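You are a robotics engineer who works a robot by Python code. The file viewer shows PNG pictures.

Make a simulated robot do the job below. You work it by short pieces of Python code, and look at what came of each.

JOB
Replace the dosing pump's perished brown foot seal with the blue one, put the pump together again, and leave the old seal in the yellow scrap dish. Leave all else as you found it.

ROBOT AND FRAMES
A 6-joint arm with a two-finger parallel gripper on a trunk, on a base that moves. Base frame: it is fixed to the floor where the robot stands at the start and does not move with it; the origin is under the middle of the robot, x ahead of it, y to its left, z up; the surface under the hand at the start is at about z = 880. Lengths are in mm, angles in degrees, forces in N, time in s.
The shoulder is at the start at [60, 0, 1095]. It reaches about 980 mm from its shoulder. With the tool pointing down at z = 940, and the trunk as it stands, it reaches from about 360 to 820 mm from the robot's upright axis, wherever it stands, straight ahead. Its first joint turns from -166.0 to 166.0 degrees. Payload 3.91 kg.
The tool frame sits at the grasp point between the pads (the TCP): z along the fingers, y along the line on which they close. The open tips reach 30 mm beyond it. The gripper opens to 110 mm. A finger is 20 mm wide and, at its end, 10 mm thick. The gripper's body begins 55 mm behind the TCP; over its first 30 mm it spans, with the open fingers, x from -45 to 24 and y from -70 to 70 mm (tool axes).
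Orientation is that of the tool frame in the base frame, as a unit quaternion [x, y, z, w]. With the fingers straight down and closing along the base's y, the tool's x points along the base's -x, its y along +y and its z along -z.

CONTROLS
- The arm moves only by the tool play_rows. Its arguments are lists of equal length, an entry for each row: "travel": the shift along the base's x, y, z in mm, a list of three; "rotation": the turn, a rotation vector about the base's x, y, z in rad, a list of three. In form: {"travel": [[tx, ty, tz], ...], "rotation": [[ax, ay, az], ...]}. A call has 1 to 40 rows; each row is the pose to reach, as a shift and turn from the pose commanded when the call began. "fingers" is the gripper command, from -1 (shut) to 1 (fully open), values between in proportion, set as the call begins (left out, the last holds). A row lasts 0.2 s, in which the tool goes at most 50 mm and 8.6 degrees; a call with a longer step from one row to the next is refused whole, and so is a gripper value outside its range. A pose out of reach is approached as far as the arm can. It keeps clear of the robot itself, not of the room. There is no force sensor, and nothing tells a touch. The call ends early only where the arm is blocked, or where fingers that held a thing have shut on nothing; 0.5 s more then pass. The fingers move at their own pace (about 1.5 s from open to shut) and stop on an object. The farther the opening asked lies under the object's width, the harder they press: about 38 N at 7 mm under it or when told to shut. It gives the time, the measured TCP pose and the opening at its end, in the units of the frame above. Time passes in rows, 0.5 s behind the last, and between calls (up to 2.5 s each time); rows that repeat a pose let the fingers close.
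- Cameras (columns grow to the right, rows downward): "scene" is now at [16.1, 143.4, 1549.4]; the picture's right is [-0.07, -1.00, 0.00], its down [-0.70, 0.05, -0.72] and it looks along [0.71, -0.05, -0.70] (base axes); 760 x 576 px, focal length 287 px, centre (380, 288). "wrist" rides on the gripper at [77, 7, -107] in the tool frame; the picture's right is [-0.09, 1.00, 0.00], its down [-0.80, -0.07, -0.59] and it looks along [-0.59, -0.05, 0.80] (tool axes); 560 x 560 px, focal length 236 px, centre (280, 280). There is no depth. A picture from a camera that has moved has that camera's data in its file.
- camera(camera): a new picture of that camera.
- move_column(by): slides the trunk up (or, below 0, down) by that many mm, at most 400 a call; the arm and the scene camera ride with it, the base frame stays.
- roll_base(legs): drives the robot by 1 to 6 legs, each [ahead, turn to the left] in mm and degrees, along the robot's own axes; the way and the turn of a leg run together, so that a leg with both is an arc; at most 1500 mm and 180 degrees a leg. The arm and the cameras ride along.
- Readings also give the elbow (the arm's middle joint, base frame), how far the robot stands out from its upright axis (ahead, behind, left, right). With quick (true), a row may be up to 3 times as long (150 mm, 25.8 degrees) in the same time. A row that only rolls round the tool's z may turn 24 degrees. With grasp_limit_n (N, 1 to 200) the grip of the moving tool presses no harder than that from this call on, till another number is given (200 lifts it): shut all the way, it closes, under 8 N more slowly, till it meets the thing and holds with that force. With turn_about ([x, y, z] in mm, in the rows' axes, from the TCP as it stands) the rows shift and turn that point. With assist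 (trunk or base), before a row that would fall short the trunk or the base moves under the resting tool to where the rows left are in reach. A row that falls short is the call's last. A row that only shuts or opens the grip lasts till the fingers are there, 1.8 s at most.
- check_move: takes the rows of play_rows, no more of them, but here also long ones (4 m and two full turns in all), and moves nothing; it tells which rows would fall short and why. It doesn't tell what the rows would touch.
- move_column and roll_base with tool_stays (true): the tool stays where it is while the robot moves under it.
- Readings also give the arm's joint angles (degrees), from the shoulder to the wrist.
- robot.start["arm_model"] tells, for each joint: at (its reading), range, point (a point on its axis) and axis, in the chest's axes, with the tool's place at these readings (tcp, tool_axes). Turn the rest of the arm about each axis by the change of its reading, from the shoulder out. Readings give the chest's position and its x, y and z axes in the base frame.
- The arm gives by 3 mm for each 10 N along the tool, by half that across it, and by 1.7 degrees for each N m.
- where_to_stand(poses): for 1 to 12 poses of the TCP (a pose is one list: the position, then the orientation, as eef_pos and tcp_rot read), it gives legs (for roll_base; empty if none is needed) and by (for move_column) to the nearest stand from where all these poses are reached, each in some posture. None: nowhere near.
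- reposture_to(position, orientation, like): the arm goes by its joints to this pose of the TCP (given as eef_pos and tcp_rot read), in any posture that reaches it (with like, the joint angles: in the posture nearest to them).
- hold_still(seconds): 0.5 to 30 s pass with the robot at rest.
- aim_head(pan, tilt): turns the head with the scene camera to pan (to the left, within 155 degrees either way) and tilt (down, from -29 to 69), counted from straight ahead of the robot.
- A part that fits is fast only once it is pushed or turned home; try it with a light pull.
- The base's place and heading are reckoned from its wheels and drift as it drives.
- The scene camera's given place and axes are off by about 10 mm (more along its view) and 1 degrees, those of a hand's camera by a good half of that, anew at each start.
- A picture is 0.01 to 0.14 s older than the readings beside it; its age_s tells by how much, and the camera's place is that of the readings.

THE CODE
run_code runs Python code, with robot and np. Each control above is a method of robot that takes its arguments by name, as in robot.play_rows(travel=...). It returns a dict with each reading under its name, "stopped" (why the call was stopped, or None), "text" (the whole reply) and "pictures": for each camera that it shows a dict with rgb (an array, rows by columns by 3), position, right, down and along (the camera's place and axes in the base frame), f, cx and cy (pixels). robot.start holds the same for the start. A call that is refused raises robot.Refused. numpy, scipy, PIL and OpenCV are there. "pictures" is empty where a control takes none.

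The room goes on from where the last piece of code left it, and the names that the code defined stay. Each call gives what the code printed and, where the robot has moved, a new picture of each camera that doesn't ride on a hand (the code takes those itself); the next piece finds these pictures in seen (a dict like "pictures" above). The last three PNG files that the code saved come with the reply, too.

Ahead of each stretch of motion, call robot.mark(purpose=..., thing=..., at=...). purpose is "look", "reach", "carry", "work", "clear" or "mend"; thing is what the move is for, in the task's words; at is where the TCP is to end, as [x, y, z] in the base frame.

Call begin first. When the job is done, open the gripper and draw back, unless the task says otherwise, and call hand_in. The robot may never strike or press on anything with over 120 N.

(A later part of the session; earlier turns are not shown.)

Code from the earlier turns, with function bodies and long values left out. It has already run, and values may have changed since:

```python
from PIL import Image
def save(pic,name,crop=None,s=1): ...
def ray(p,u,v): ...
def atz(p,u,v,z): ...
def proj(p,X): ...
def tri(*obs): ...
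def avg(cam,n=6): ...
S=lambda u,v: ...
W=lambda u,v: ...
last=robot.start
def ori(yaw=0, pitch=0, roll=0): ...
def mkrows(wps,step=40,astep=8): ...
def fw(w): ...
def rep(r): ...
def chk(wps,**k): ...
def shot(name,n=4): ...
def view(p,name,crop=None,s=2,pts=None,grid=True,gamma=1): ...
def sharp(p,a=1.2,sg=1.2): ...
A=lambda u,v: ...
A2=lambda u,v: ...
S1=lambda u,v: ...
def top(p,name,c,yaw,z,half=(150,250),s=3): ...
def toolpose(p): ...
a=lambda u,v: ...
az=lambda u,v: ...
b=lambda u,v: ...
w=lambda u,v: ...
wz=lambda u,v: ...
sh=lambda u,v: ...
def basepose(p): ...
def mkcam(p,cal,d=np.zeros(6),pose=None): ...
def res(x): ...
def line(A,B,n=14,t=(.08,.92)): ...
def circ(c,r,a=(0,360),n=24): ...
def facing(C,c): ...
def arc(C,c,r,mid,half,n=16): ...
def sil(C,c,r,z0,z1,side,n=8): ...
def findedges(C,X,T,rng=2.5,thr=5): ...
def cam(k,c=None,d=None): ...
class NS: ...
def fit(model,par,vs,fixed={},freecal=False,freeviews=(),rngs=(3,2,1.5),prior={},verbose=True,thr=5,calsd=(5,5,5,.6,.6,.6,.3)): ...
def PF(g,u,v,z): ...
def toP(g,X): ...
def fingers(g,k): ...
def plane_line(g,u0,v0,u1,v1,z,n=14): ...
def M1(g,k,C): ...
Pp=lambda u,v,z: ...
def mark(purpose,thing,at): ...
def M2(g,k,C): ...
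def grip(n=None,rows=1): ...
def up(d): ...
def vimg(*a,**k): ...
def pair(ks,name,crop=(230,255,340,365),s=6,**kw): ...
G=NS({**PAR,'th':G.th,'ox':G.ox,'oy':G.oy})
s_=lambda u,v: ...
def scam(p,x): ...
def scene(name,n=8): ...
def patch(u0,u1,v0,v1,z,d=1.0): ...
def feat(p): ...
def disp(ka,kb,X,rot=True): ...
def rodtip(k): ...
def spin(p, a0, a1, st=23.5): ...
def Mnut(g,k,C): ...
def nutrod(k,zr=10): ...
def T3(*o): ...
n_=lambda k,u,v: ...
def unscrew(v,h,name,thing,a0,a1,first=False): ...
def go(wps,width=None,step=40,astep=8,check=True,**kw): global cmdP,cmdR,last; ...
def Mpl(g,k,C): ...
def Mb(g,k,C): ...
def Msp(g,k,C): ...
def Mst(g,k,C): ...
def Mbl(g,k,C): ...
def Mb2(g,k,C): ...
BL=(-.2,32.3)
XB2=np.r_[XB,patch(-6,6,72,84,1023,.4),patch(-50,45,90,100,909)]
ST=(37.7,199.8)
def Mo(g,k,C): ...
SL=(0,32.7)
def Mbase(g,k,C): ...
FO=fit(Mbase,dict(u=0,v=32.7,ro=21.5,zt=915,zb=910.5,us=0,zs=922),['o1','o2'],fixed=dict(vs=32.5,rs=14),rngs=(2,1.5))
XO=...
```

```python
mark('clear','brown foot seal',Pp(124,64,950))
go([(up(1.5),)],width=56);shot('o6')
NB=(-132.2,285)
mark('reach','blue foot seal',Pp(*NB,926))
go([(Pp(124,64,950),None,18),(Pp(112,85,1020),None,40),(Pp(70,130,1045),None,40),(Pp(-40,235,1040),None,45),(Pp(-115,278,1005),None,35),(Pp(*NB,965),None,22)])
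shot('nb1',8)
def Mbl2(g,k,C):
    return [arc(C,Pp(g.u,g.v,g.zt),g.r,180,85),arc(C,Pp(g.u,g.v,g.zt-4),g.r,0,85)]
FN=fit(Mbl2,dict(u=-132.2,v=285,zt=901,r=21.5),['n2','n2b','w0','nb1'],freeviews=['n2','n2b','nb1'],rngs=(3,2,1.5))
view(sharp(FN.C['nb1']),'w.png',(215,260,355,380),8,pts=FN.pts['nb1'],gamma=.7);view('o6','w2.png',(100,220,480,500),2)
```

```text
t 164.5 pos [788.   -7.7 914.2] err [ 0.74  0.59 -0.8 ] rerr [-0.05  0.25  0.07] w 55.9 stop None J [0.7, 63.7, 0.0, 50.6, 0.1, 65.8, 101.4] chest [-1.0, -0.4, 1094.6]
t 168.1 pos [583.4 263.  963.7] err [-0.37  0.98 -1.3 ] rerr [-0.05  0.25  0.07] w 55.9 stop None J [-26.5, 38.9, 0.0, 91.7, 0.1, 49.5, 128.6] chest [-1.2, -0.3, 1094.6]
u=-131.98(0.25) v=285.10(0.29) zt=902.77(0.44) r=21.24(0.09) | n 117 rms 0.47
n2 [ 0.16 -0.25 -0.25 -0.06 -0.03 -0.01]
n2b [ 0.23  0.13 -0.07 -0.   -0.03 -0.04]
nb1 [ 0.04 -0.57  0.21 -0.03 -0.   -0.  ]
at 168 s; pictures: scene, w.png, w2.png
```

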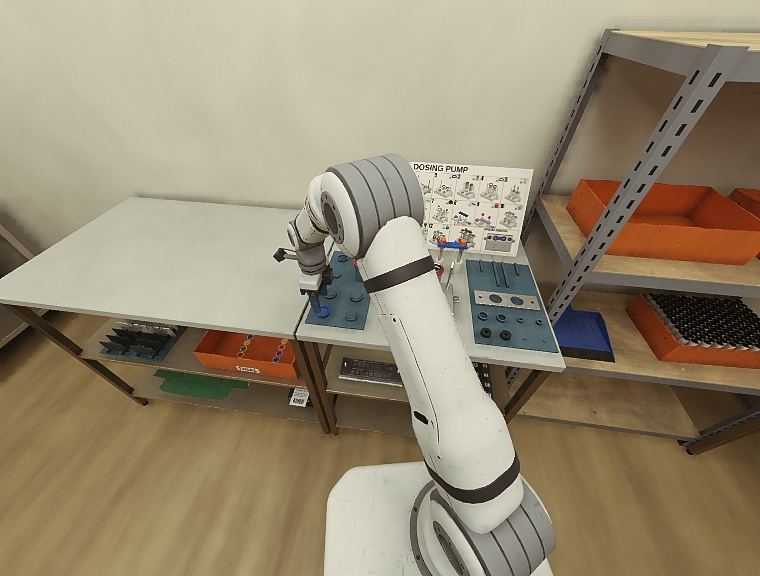

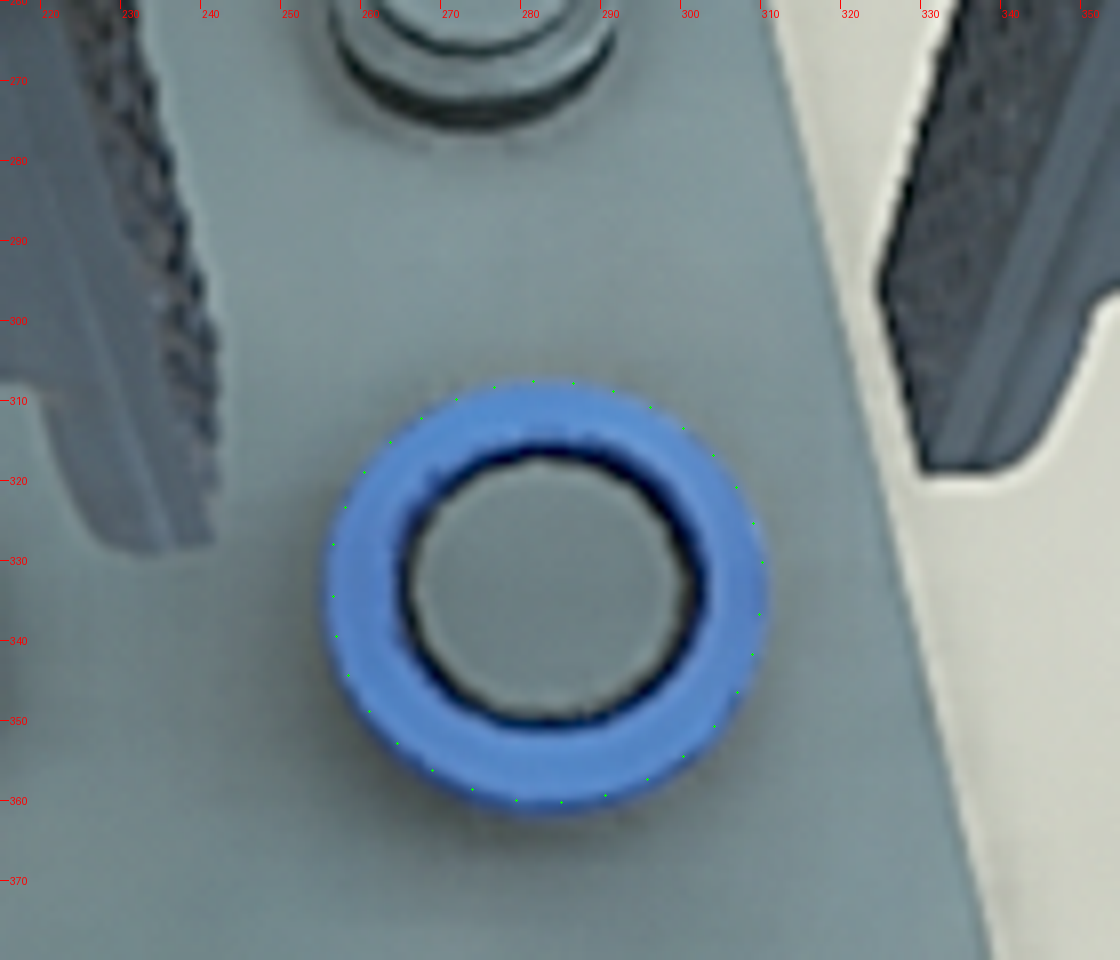

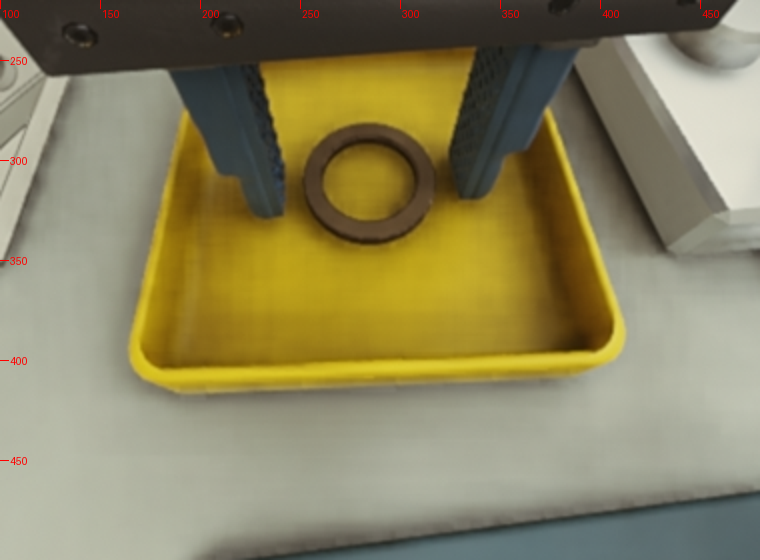

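```python
def Mring(g,k,C):
    # tool frame: camera is on +x; top face at z, lower edge at z+t
    return [circ([g.x,g.y,g.z],g.ro,(95,265),30),circ([g.x,g.y,g.z+g.t],g.ro,(-85,85),30),circ([g.x,g.y,g.z],g.ri,(-85,85),24)]
Fb=fit(Mring,dict(x=0,y=0,ro=21.6,ri=15.7,t=4),['o6@t'],fixed=dict(z=26.3),rngs=(2,1.2))
rp={k:Fb.par[k] for k in('ro','ri','t')}
Fn=fit(Mring,dict(x=0,y=0,z=61),['nb1@t'],fixed=rp,rngs=(2.5,1.5,1.2))
def Mped(g,k,C):
    return [arc(C,Pp(g.u,g.v,g.z0),g.r1,0,45,14),arc(C,Pp(g.u,g.v,g.z0+g.h1),g.r1,0,45,14),arc(C,Pp(g.u,g.v,g.z0+g.h1),g.r2,0,35,10),arc(C,Pp(g.u,g.v,g.z0+g.h2),g.r2,0,35,10),arc(C,Pp(g.u,g.v,g.z0+g.h1),g.r1,90,25,8),arc(C,Pp(g.u,g.v,g.z0+g.h1),g.r1,-90,25,8)]
print(T3(n_('a1',220,712),n_('n2',997,186),w(686,425)))
Image.fromarray(np.hstack([vimg(Fb.C['o6@t'],(240,270,330,370),7,pts=Fb.pts['o6@t']),vimg(Fn.C['nb1@t'],(240,270,330,370),7,pts=Fn.pts['nb1@t'])])).save('w.png')
view(sharp(cam('b8')),'w2.png',(330,300,530,520),5,pts=np.concatenate([circ(Pp(-132,285.3,z),21.6)[0] for z in (902.5,)]))
```

```text
x=-0.12(0.15) y=0.26(0.09) ro=21.95(0.09) ri=15.70(0.17) t=4.25(0.67) | n 79 rms 0.34
x=0.00(0.30) y=0.45(0.11) z=64.38(0.65) | n 71 rms 0.44
(array([-132.08,  199.7 ,  898.69]), [0.7, 1.6, 1.7])
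at 168 s; pictures: w.png, w2.png
```

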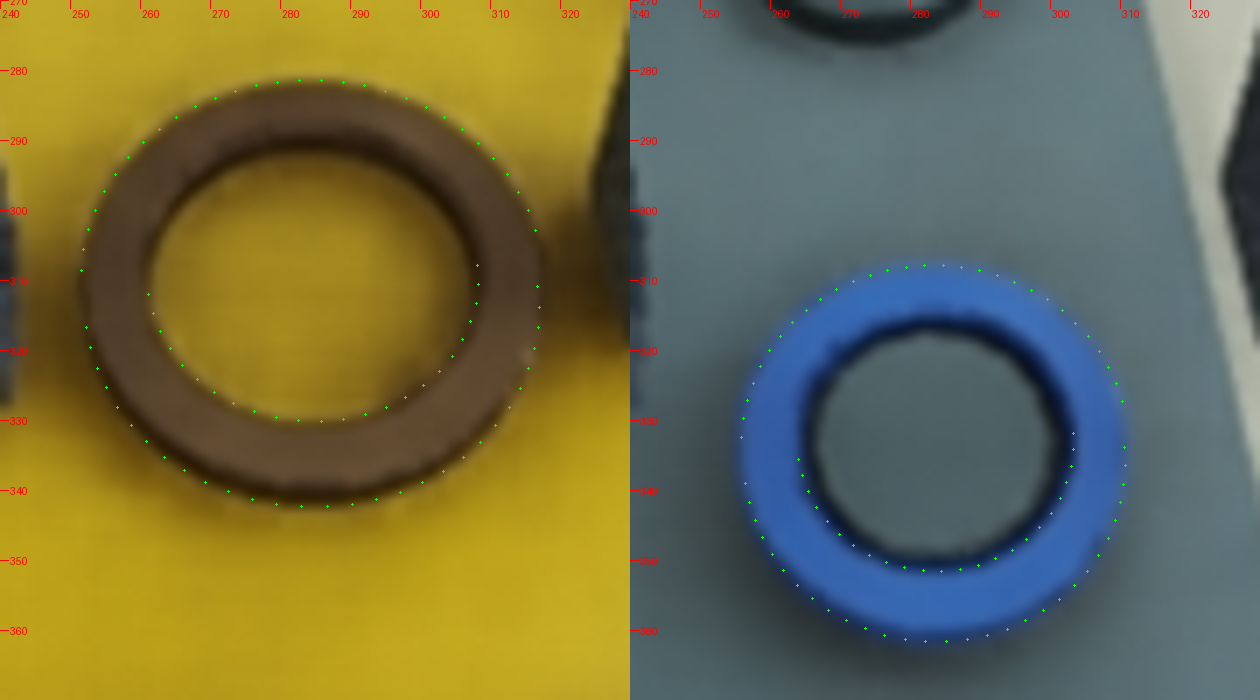

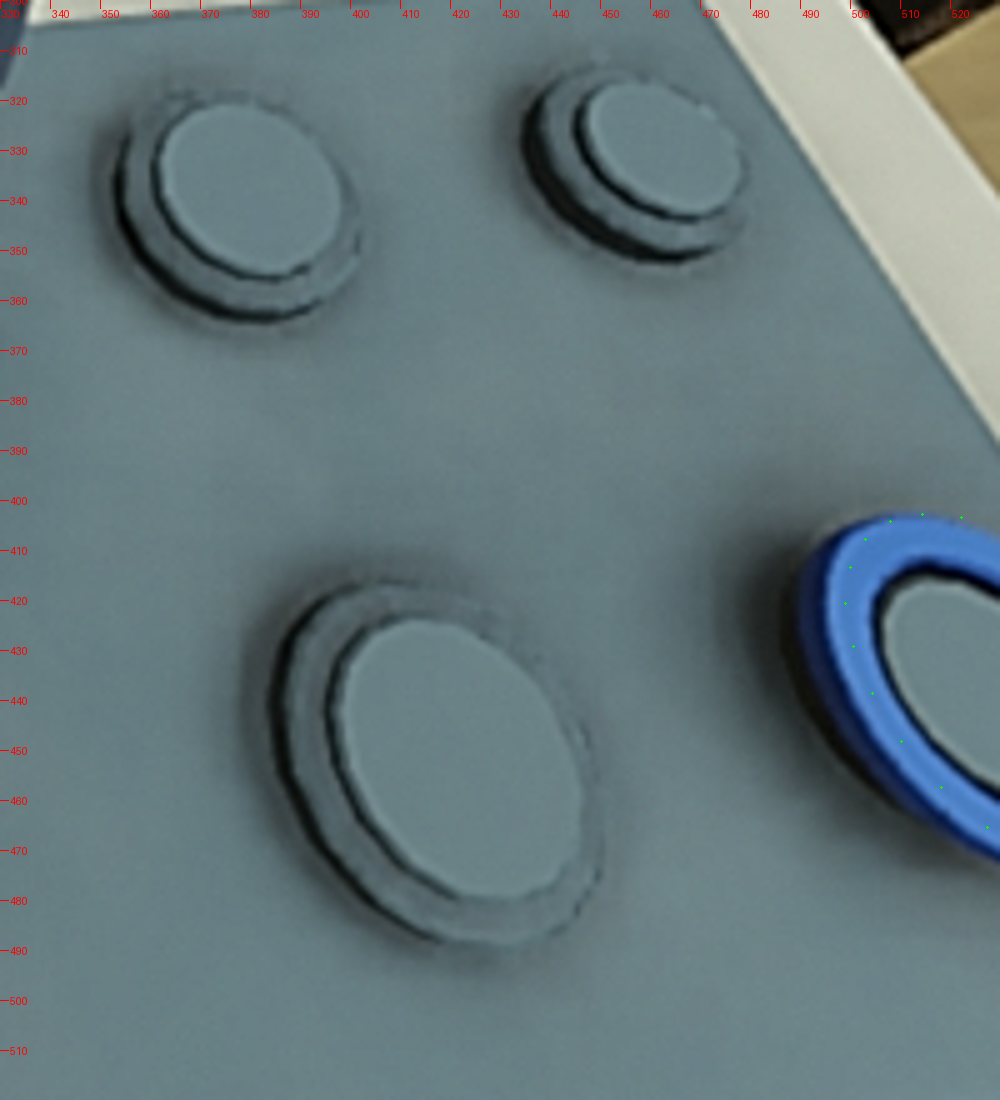

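```python
def Mbl3(g,k,C):
    return [arc(C,Pp(g.u,g.v,g.zt),g.r,180,85),arc(C,Pp(g.u,g.v,g.zt-4.2),g.r,0,85),circ(Pp(g.u,g.v,g.zt),g.ri)]
vs=['b5','b6','b7','b8','nb1']
FN=fit(Mbl3,dict(u=-131.8,v=285,zt=899,r=21.9,ri=15.8),vs,freeviews=vs,rngs=(2.5,1.5,1.2))
Image.fromarray(np.hstack([vimg(FN.C['b5'],(420,390,510,490),7,pts=FN.pts['b5']),vimg(FN.C['b7'],(470,390,560,490),7,pts=FN.pts['b7'])])).save('w.png')
def Mmat(g,k,C):
    l=lambda *a:plane_line(G,*a)
    if k=='nb1':return [l(g.mf,200,g.mf,325,g.z),l(-170,g.mll,-60,g.mll,g.z)]
    return [l(g.mf,160,g.mf,260,g.z),l(-100,g.mll,60,g.mll,g.z)]
F=fit(Mmat,dict(mf=-171.7,mll=331,z=884),vs,rngs=(3,2,1.5))
```

```text
u=-132.22(0.50) v=285.18(0.28) zt=898.30(0.72) r=22.22(0.10) ri=15.38(0.07) | n 226 rms 0.43
b5 [-0.08  0.14  0.02  0.02  0.   -0.01]
b6 [ 0.14 -0.28 -0.19 -0.04 -0.04  0.02]
b7 [-0.2  -0.07  0.2   0.02  0.03  0.02]
b8 [-0.07  0.01  0.27  0.03  0.03  0.  ]
nb1 [ 0.21  0.2  -0.31  0.02 -0.01  0.  ]
mf=-172.18(0.17) mll=330.13(0.06) z=882.65(0.21) | n 138 rms 0.43
at 168 s; pictures: w.png
```

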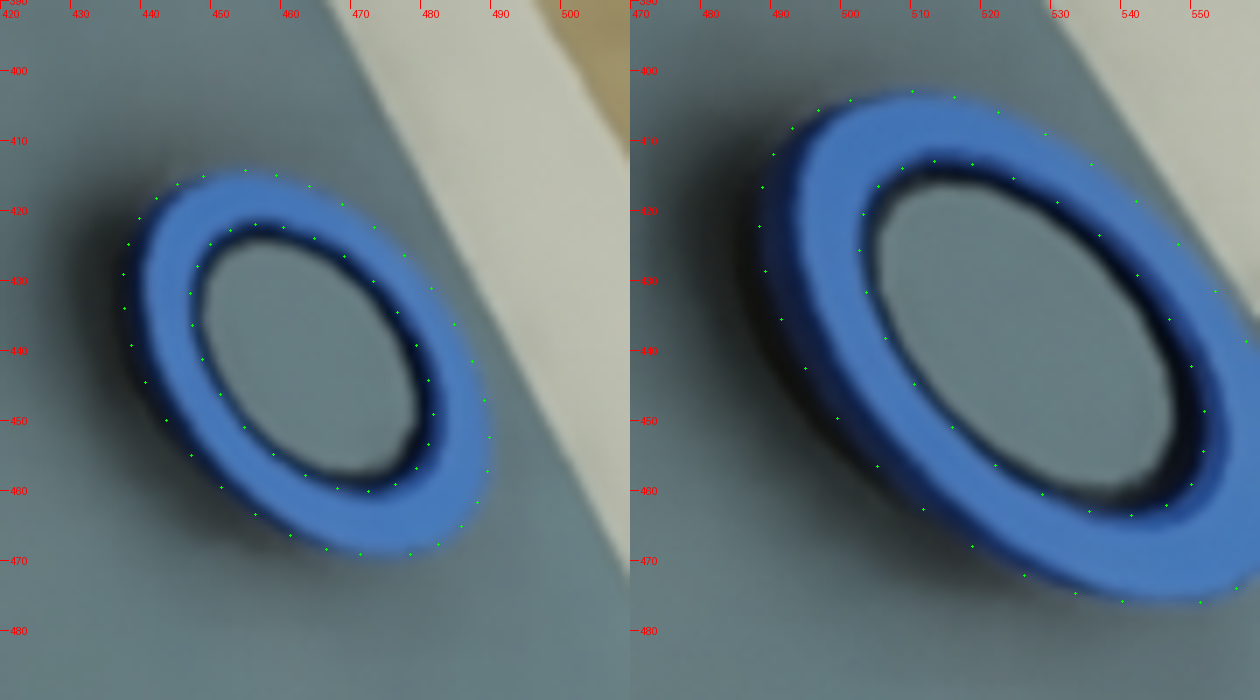

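```python
NB=(-131.9,285.1)
go([(Pp(*NB,936),None,15),(Pp(*NB,924.8),None,5)]);shot('nb2',8)
Fn=fit(Mring,dict(x=0,y=0,z=26),['nb2@t'],fixed=rp,rngs=(2.5,1.5,1.2))
pair(['o6','nb2'],'w.png',(235,265,335,355),7,gamma=.8)
```

```text
t 169.4 pos [585.3 262.9 922.7] err [ 1.21  0.84 -2.1 ] rerr [-0.05  0.25  0.07] w 55.9 stop None J [-26.5, 42.6, 0.0, 92.4, 0.2, 45.2, 128.5] chest [-1.1, -0.3, 1094.6]
x=0.10(0.24) y=-0.26(0.11) z=23.57(0.45) | n 73 rms 0.42
at 169 s; pictures: scene, w.png
```

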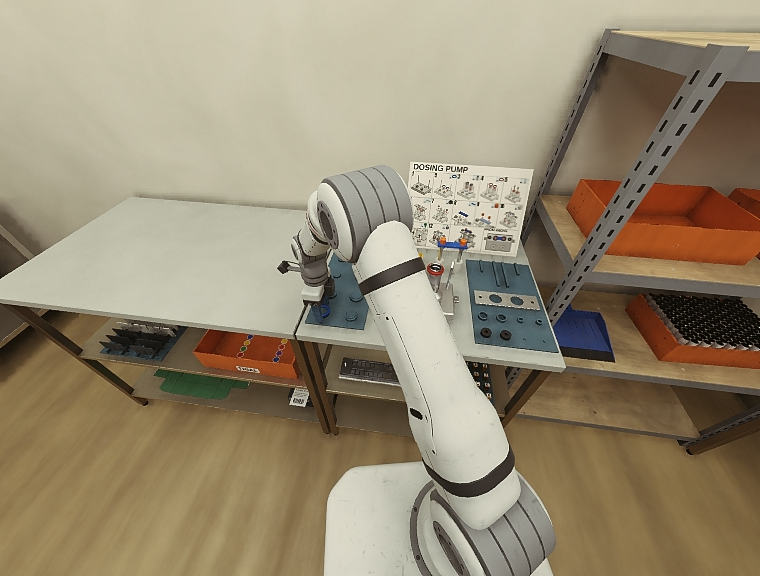

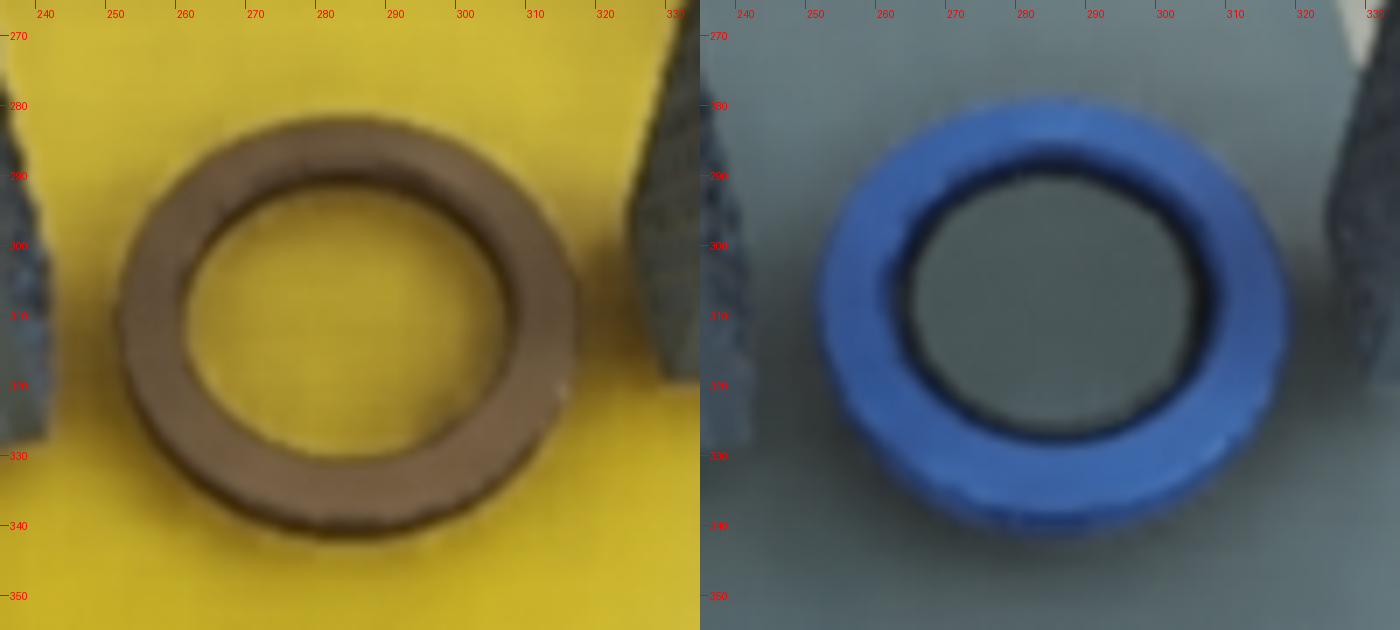

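```python
go([(up(1.5),)]*3,width=0,grasp_limit_n=25);shot('nb3')
assert 41<last['width']<45
mark('carry','blue foot seal',Pp(*SL,941))
go([(up(10),None,5),(up(35),None,13),(Pp(-115,255,1030),None,32),(Pp(-70,165,1072),None,38),(Pp(-8,48,1072),None,38),(Pp(*SL,1055),None,20),(Pp(*SL,985),None,24),(Pp(*SL,961.5),None,12)])
shot('nb4',8)
disp('o4','nb4',XO[np.linalg.norm((XO-Pp(0,32,0))[:,:2],axis=1)>30])
pair(['o4','nb4'],'w.png',(225,250,345,370),6,gamma=.8);pair(['nb2','nb3'],'w2.png',(235,265,335,355),6,gamma=.8)
```

```text
t 170.5 pos [583.9 261.6 926. ] err [-0.19 -0.46 -0.3 ] rerr [-0.05  0.25  0.07] w 42.9 stop None J [-26.5, 42.3, 0.0, 92.5, 0.2, 45.3, 128.5] chest [-1.2, -0.3, 1094.6]
t 175.2 pos [660.7 -13.1 960.6] err [ 1.26 -0.52 -0.9 ] rerr [-0.05  0.25  0.07] w 42.9 stop None J [1.3, 40.9, 0.0, 88.5, 0.1, 50.8, 100.8] chest [-1.4, -0.4, 1094.6]
o4 -> nb4 lag uvz [-0.09 -0.29  0.03] rot [-0.02 -0.    0.  ] cost 0.17
at 175 s; pictures: scene, w.png, w2.png
```

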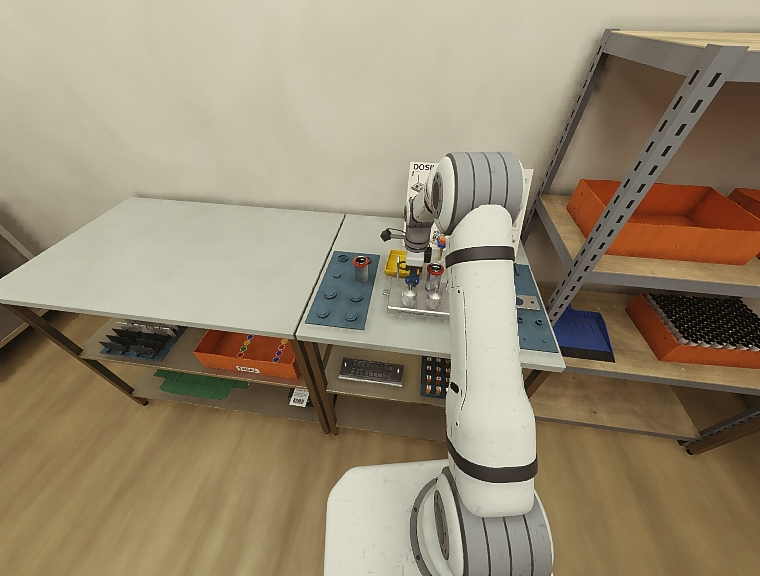

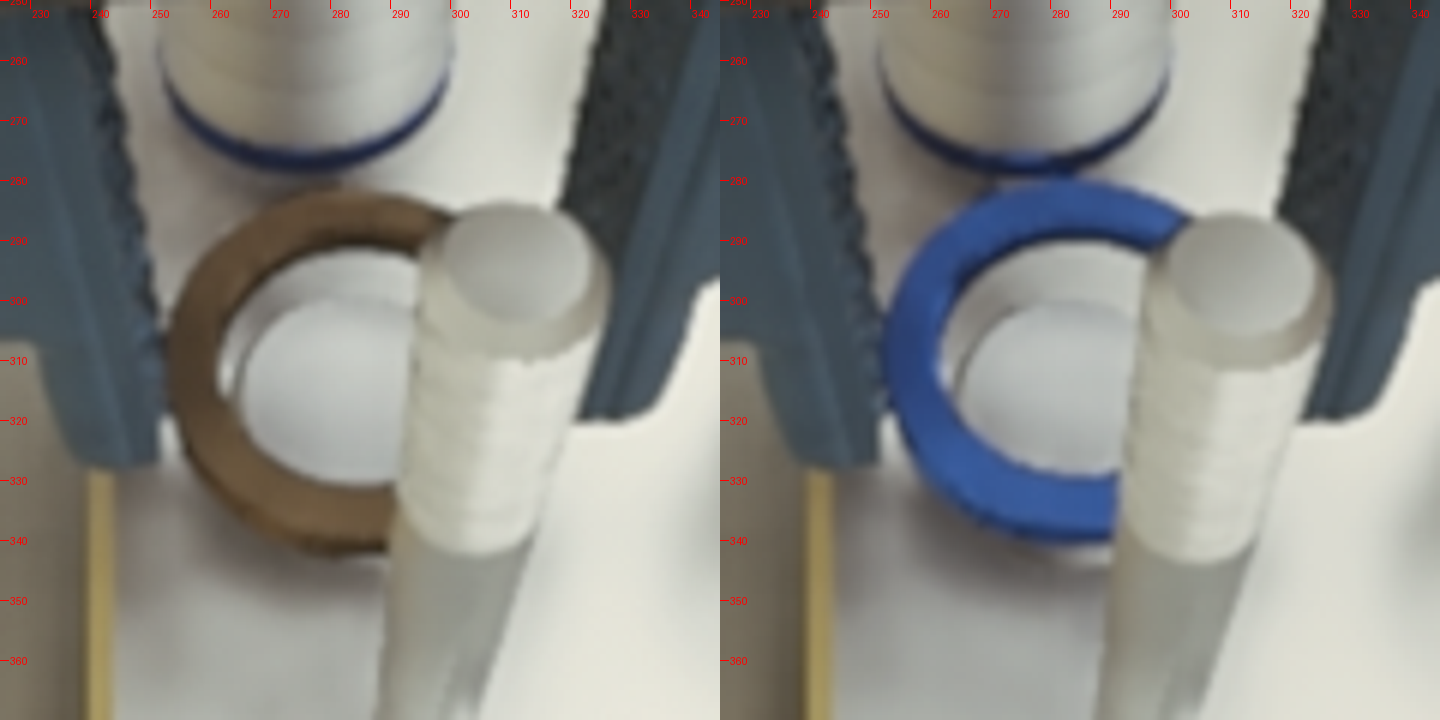

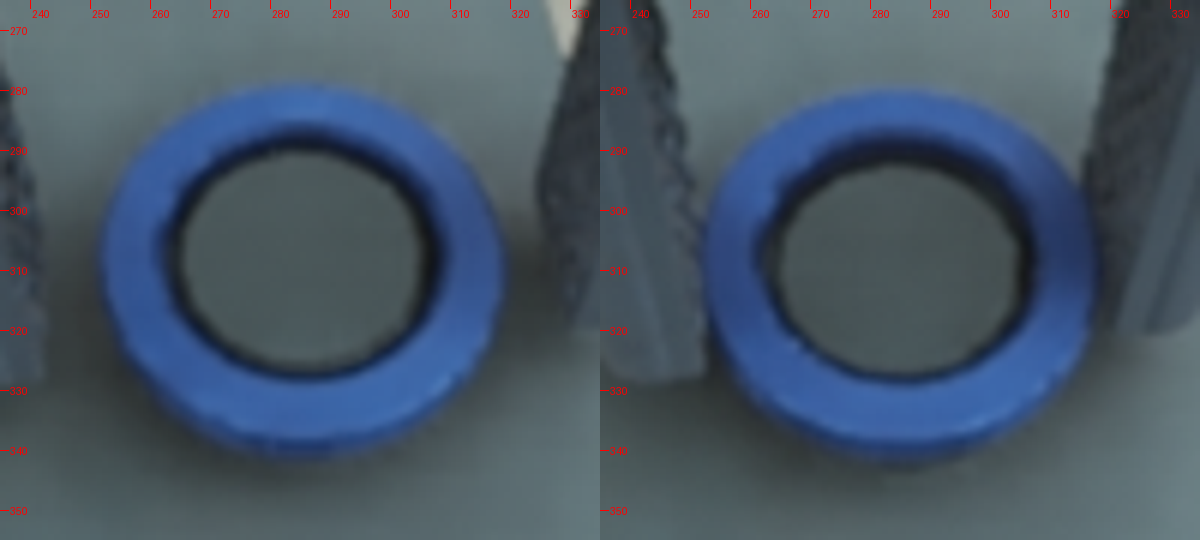

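```python
SL2=(0,33.3)
go([(Pp(*SL2,956),None,3),(Pp(*SL2,940.5),None,2.6)]);shot('nb5',8)
XO2=XO[np.linalg.norm((XO-Pp(0,32,0))[:,:2],axis=1)>30]
disp('o3','nb5',XO2)
pair(['o3','nb5'],'w.png',(225,250,345,370),6,gamma=.8)
```

```text
t 177.0 pos [659.7 -11.6 940.5] err [0.13 0.39 0.  ] rerr [-0.07  0.09  0.07] w 42.9 stop None J [1.2, 42.6, 0.0, 89.1, 0.0, 48.4, 100.9] chest [-1.2, -0.4, 1094.6]
o3 -> nb5 lag uvz [ 0.11  0.29 -0.35] rot [0.02 0.04 0.  ] cost 0.179
at 177 s; pictures: scene, w.png
```

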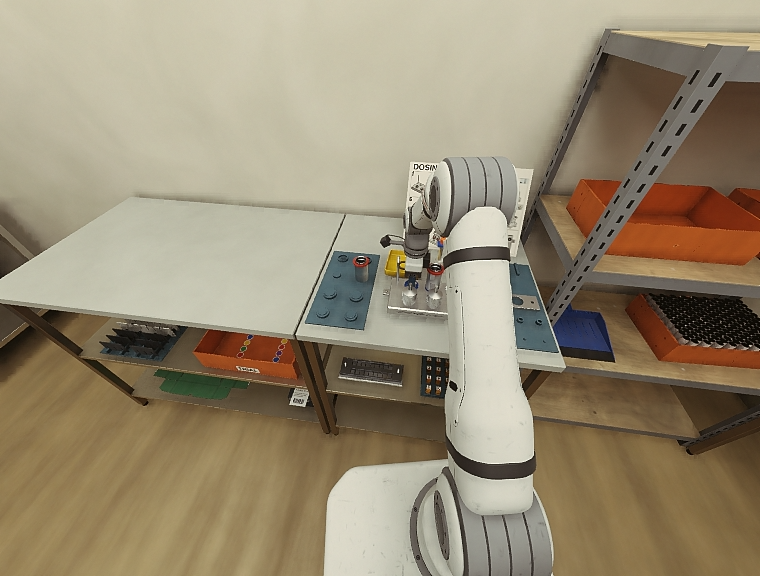

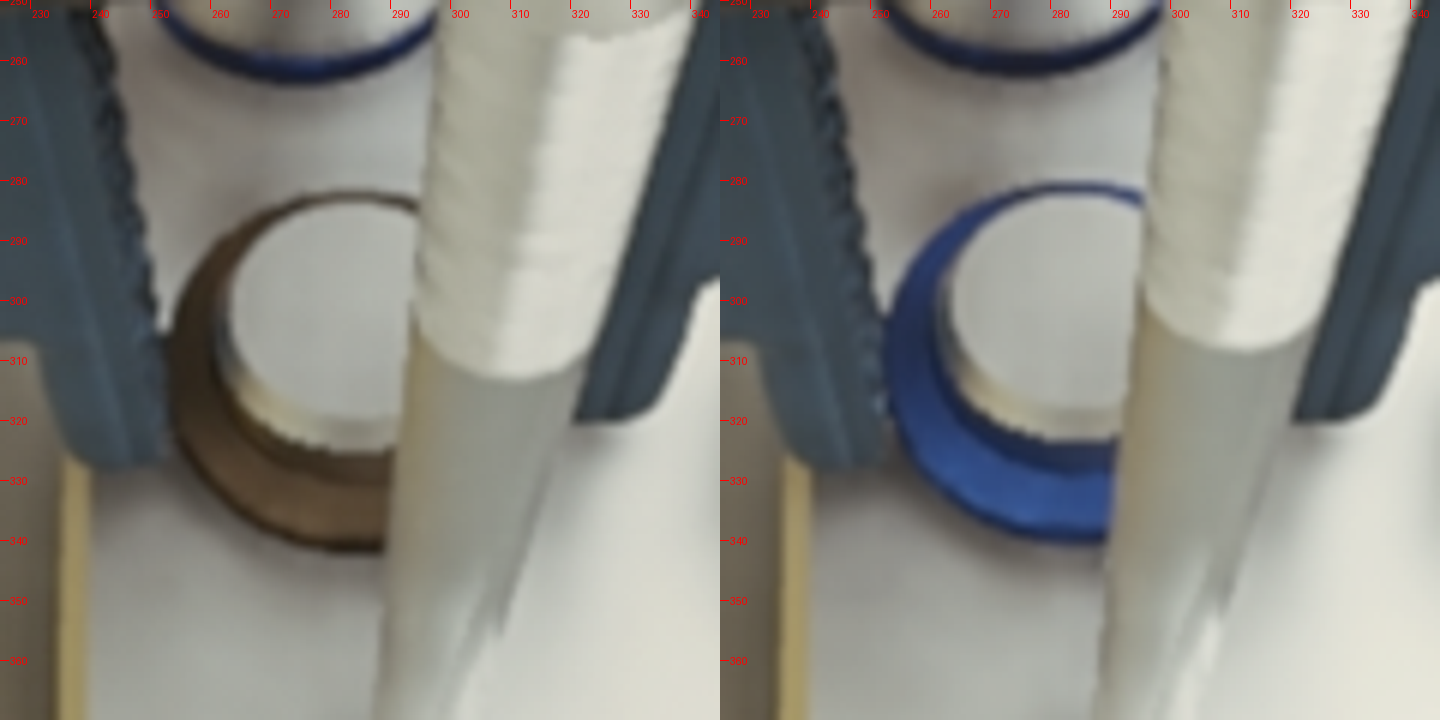

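```python
mark('clear','blue foot seal',Pp(*BL,985))
go([(up(.3),)],width=54);shot('nb6')
go([(Pp(*SL2,952),None,12),(Pp(*BL,985),None,17)]);shot('nb7',8)
mark('reach','left barrel',Pp(*ST,992.2))
go([(Pp(*BL,1055),None,35),(Pp(2,44,1072),None,25),(Pp(20,120,1072),None,40),(Pp(33,180,1058),None,35),(Pp(*ST,1025),None,22),(Pp(*ST,1002),None,12),(Pp(*ST,992.6),None,5)])
shot('b10')
pair(['o1','nb7'],'w.png',(235,270,345,380),6,gamma=.8);pair(['b9','b10'],'w2.png',(225,260,345,390),6,gamma=.8);pair(['nb5','nb6'],'w3.png',(225,250,345,370),5,gamma=.8)
```

```text
t 177.8 pos [659.9 -11.6 940. ] err [ 0.33  0.39 -0.8 ] rerr [-0.05  0.25  0.07] w 54.0 stop None J [1.2, 42.7, 0.0, 89.0, 0.0, 48.5, 101.0] chest [-1.2, -0.4, 1094.6]
t 178.9 pos [659.7 -13.8 985.8] err [ 0.54 -0.87  0.8 ] rerr [-0.05  0.25  0.07] w 54.0 stop None J [1.3, 39.0, 0.0, 87.8, 0.0, 53.3, 100.9] chest [-1.1, -0.4, 1094.6]
t 181.9 pos [731.6 142.4 992.5] err [-0.13 -0.32 -0.1 ] rerr [-0.05  0.25  0.07] w 54.0 stop None J [-12.0, 51.1, 0.0, 63.5, 0.0, 65.6, 114.1] chest [-1.1, -0.4, 1094.6]
at 182 s; pictures: scene, w.png, w2.png, w3.png
```

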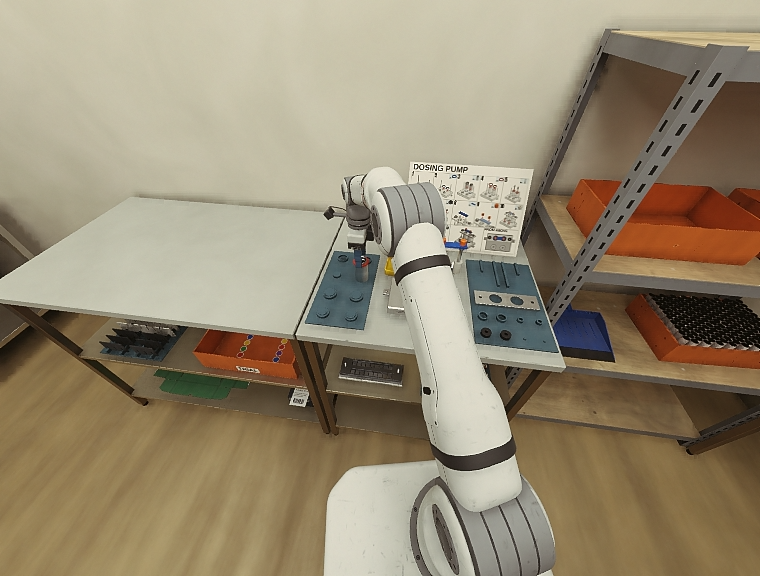

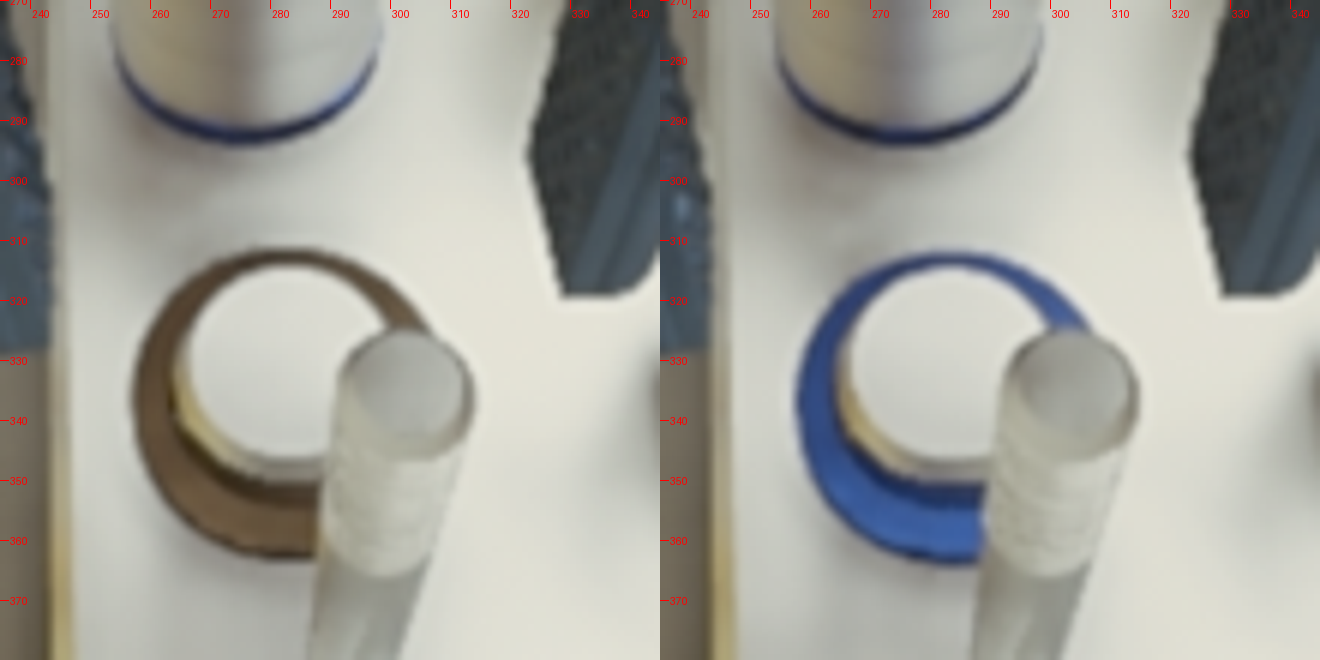

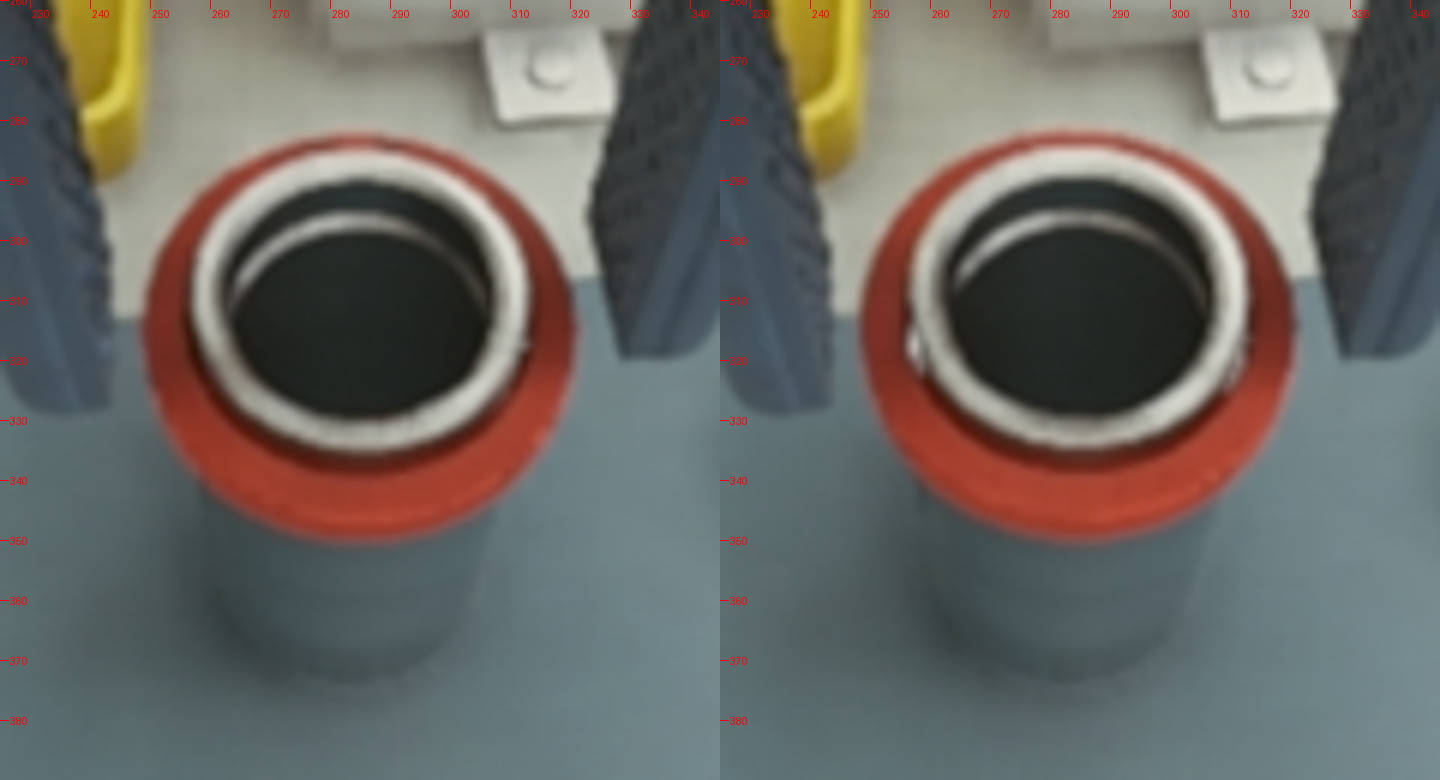

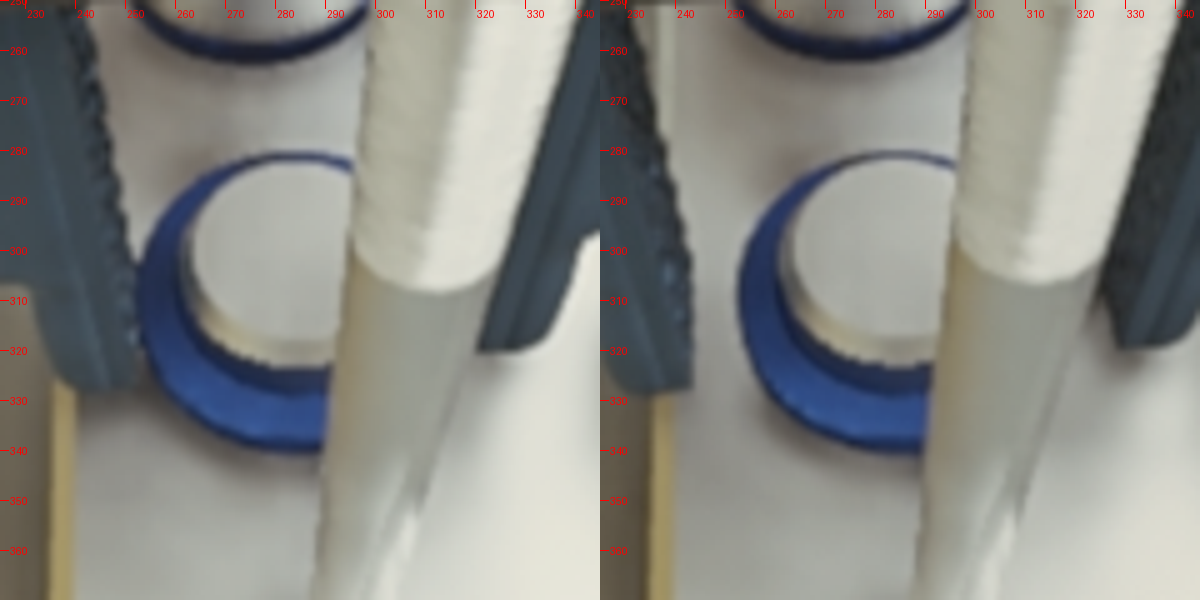

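```python
mark('carry','left barrel',Pp(*BL,1022))
grip(200);shot('b11')
assert 35.5<last['width']<38.5
go([(up(12),None,4)]);shot('b12')
pair(['b6','b12'],'w.png',(225,260,345,390),6,gamma=.8)
```

```text
t 182.7 pos [731.  142.9 992. ] err [-0.73  0.18 -0.6 ] rerr [-0.05  0.25  0.07] w 36.8 stop None J [-12.0, 51.1, 0.0, 63.3, 0.0, 65.8, 114.1] chest [-1.3, -0.4, 1094.6]
t 183.8 pos [ 732.3  141.4 1003.3] err [ 0.57 -1.32 -1.3 ] rerr [-0.13  0.34  0.07] w 36.8 stop None J [-11.9, 50.4, 0.0, 62.8, 0.0, 67.0, 114.1] chest [-0.9, -0.3, 1094.6]
at 184 s; pictures: scene, w.png
```

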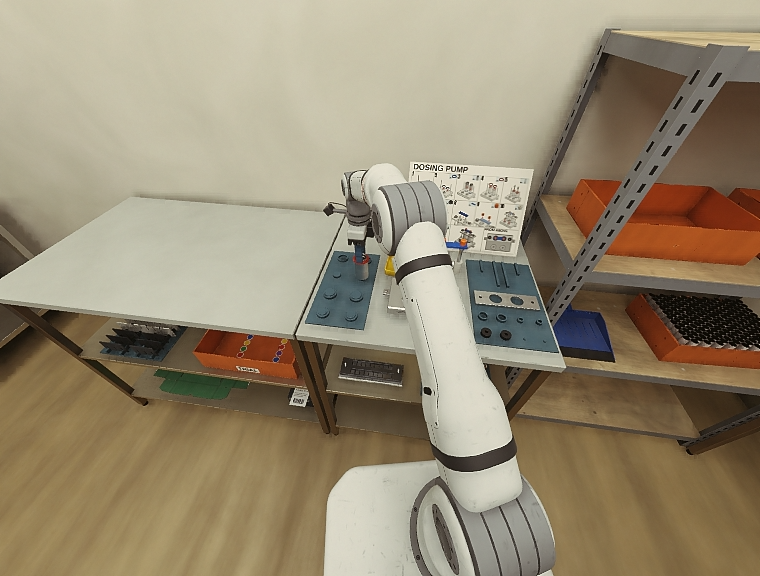

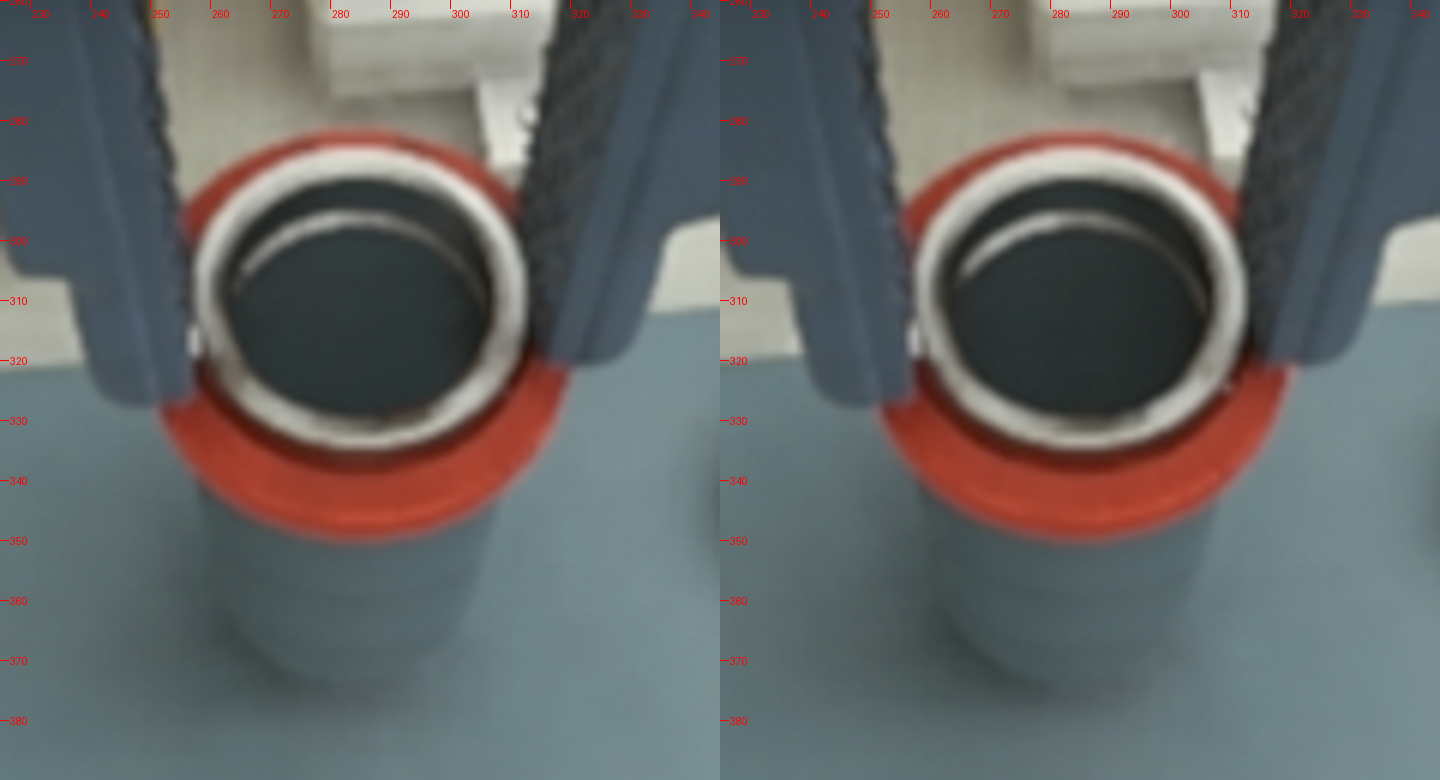

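```python
go([(Pp(*ST,1030),None,13),(Pp(42,180,1068),None,22),(Pp(52,100,1082),None,28),(Pp(44,56,1084),None,23),(Pp(14,36,1082),None,19),(Pp(*BL,1075),None,9)])
shot('b13',8)
XB3=np.r_[XB2,patch(-26,26,-58,-15,993,.7)]
disp('b4','b13',XB2)
pair(['b4','b13'],'w.png',(235,275,335,405),7,gamma=.8)
```

```text
t 186.7 pos [ 659.7  -12.5 1074.3] err [ 0.54  0.43 -0.7 ] rerr [-0.05  0.25  0.07] w 36.8 stop None J [1.2, 33.3, 0.0, 82.8, 0.0, 64.1, 100.9] chest [-0.9, -0.4, 1094.6]
b4 -> b13 lag uvz [ 0.63 -0.18 -1.21] rot [-0.17 -0.02 -0.04] cost 0.222
at 187 s; pictures: scene, w.png
```

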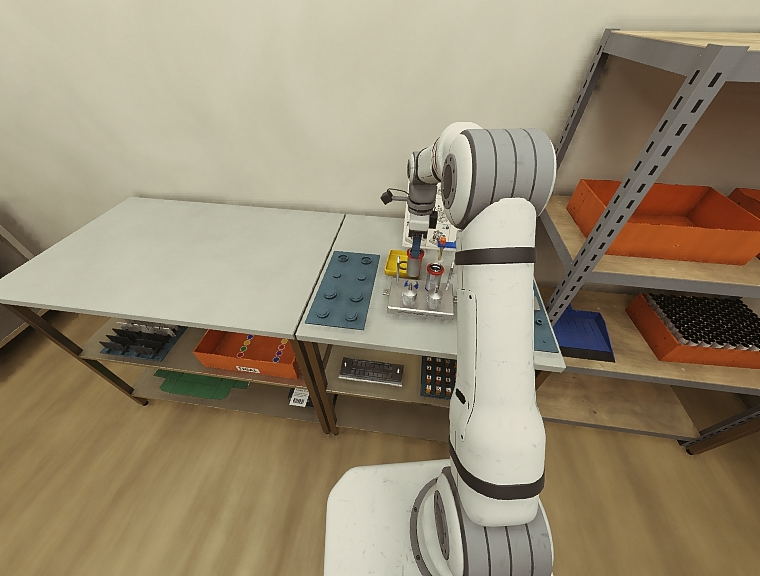

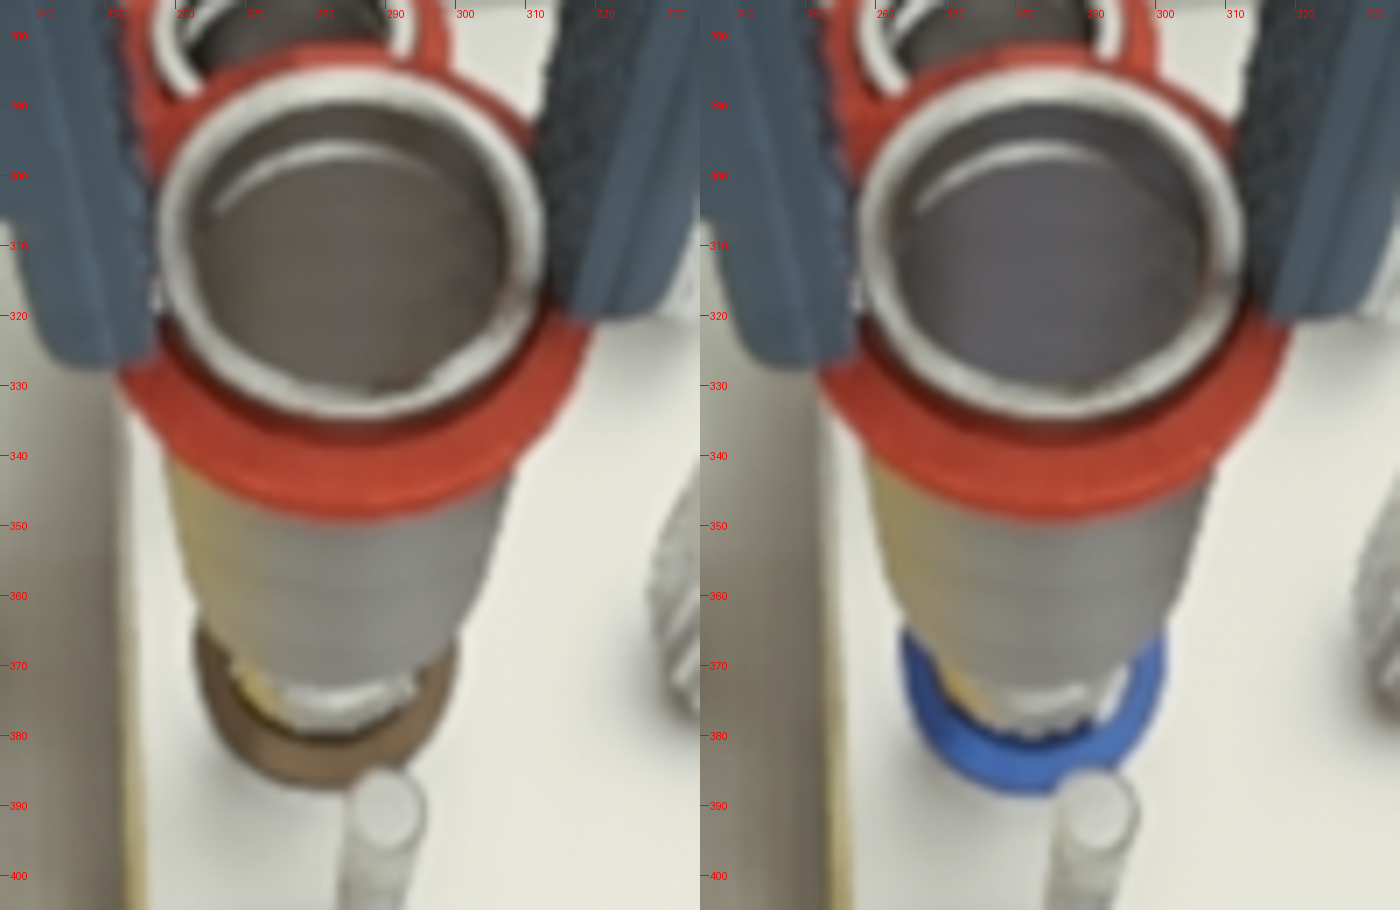

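```python
BL2=(-.7,32.6)
go([(Pp(*BL2,1042),None,12),(Pp(*BL2,1028),None,2.4)]);shot('b14')
d=disp('b3','b14',XB2,False)
if d[2]<2:
    mark('work','left barrel',Pp(*BL2,1022))
    go([(Pp(*BL2,1019.5),None,2.2)]);shot('b15');disp('b2g','b15',XB2);disp('b2g','b15',XB2,False)
    pair(['b2g','b15'],'w.png',(225,250,345,390),6,gamma=.8)
else: pair(['b3','b14'],'w.png',(225,250,345,390),6,gamma=.8)
```

```text
t 189.1 pos [ 658.8  -13.1 1028.3] err [ 0.06 -0.57  0.3 ] rerr [-0.13  0.34  0.07] w 36.8 stop None J [1.2, 36.0, 0.0, 85.8, 0.0, 58.4, 100.9] chest [-0.9, -0.4, 1094.6]
b3 -> b14 lag uvz [0.57 0.24 1.24] rot [-0.  0.  0.] cost 0.223
t 190.1 pos [ 659.1  -12.5 1022.6] err [0.36 0.03 3.1 ] rerr [-0.07  0.09  0.23] w 36.8 stop None J [1.2, 36.4, 0.0, 86.1, -0.1, 57.5, 101.0] chest [-1.3, -0.3, 1094.8]
b2g -> b15 lag uvz [ 0.4  -0.16  3.11] rot [-0.08  0.06  0.01] cost 0.136
b2g -> b15 lag uvz [ 0.29 -0.29  3.03] rot [-0.  0.  0.] cost 0.143
at 190 s; pictures: scene, w.png
```

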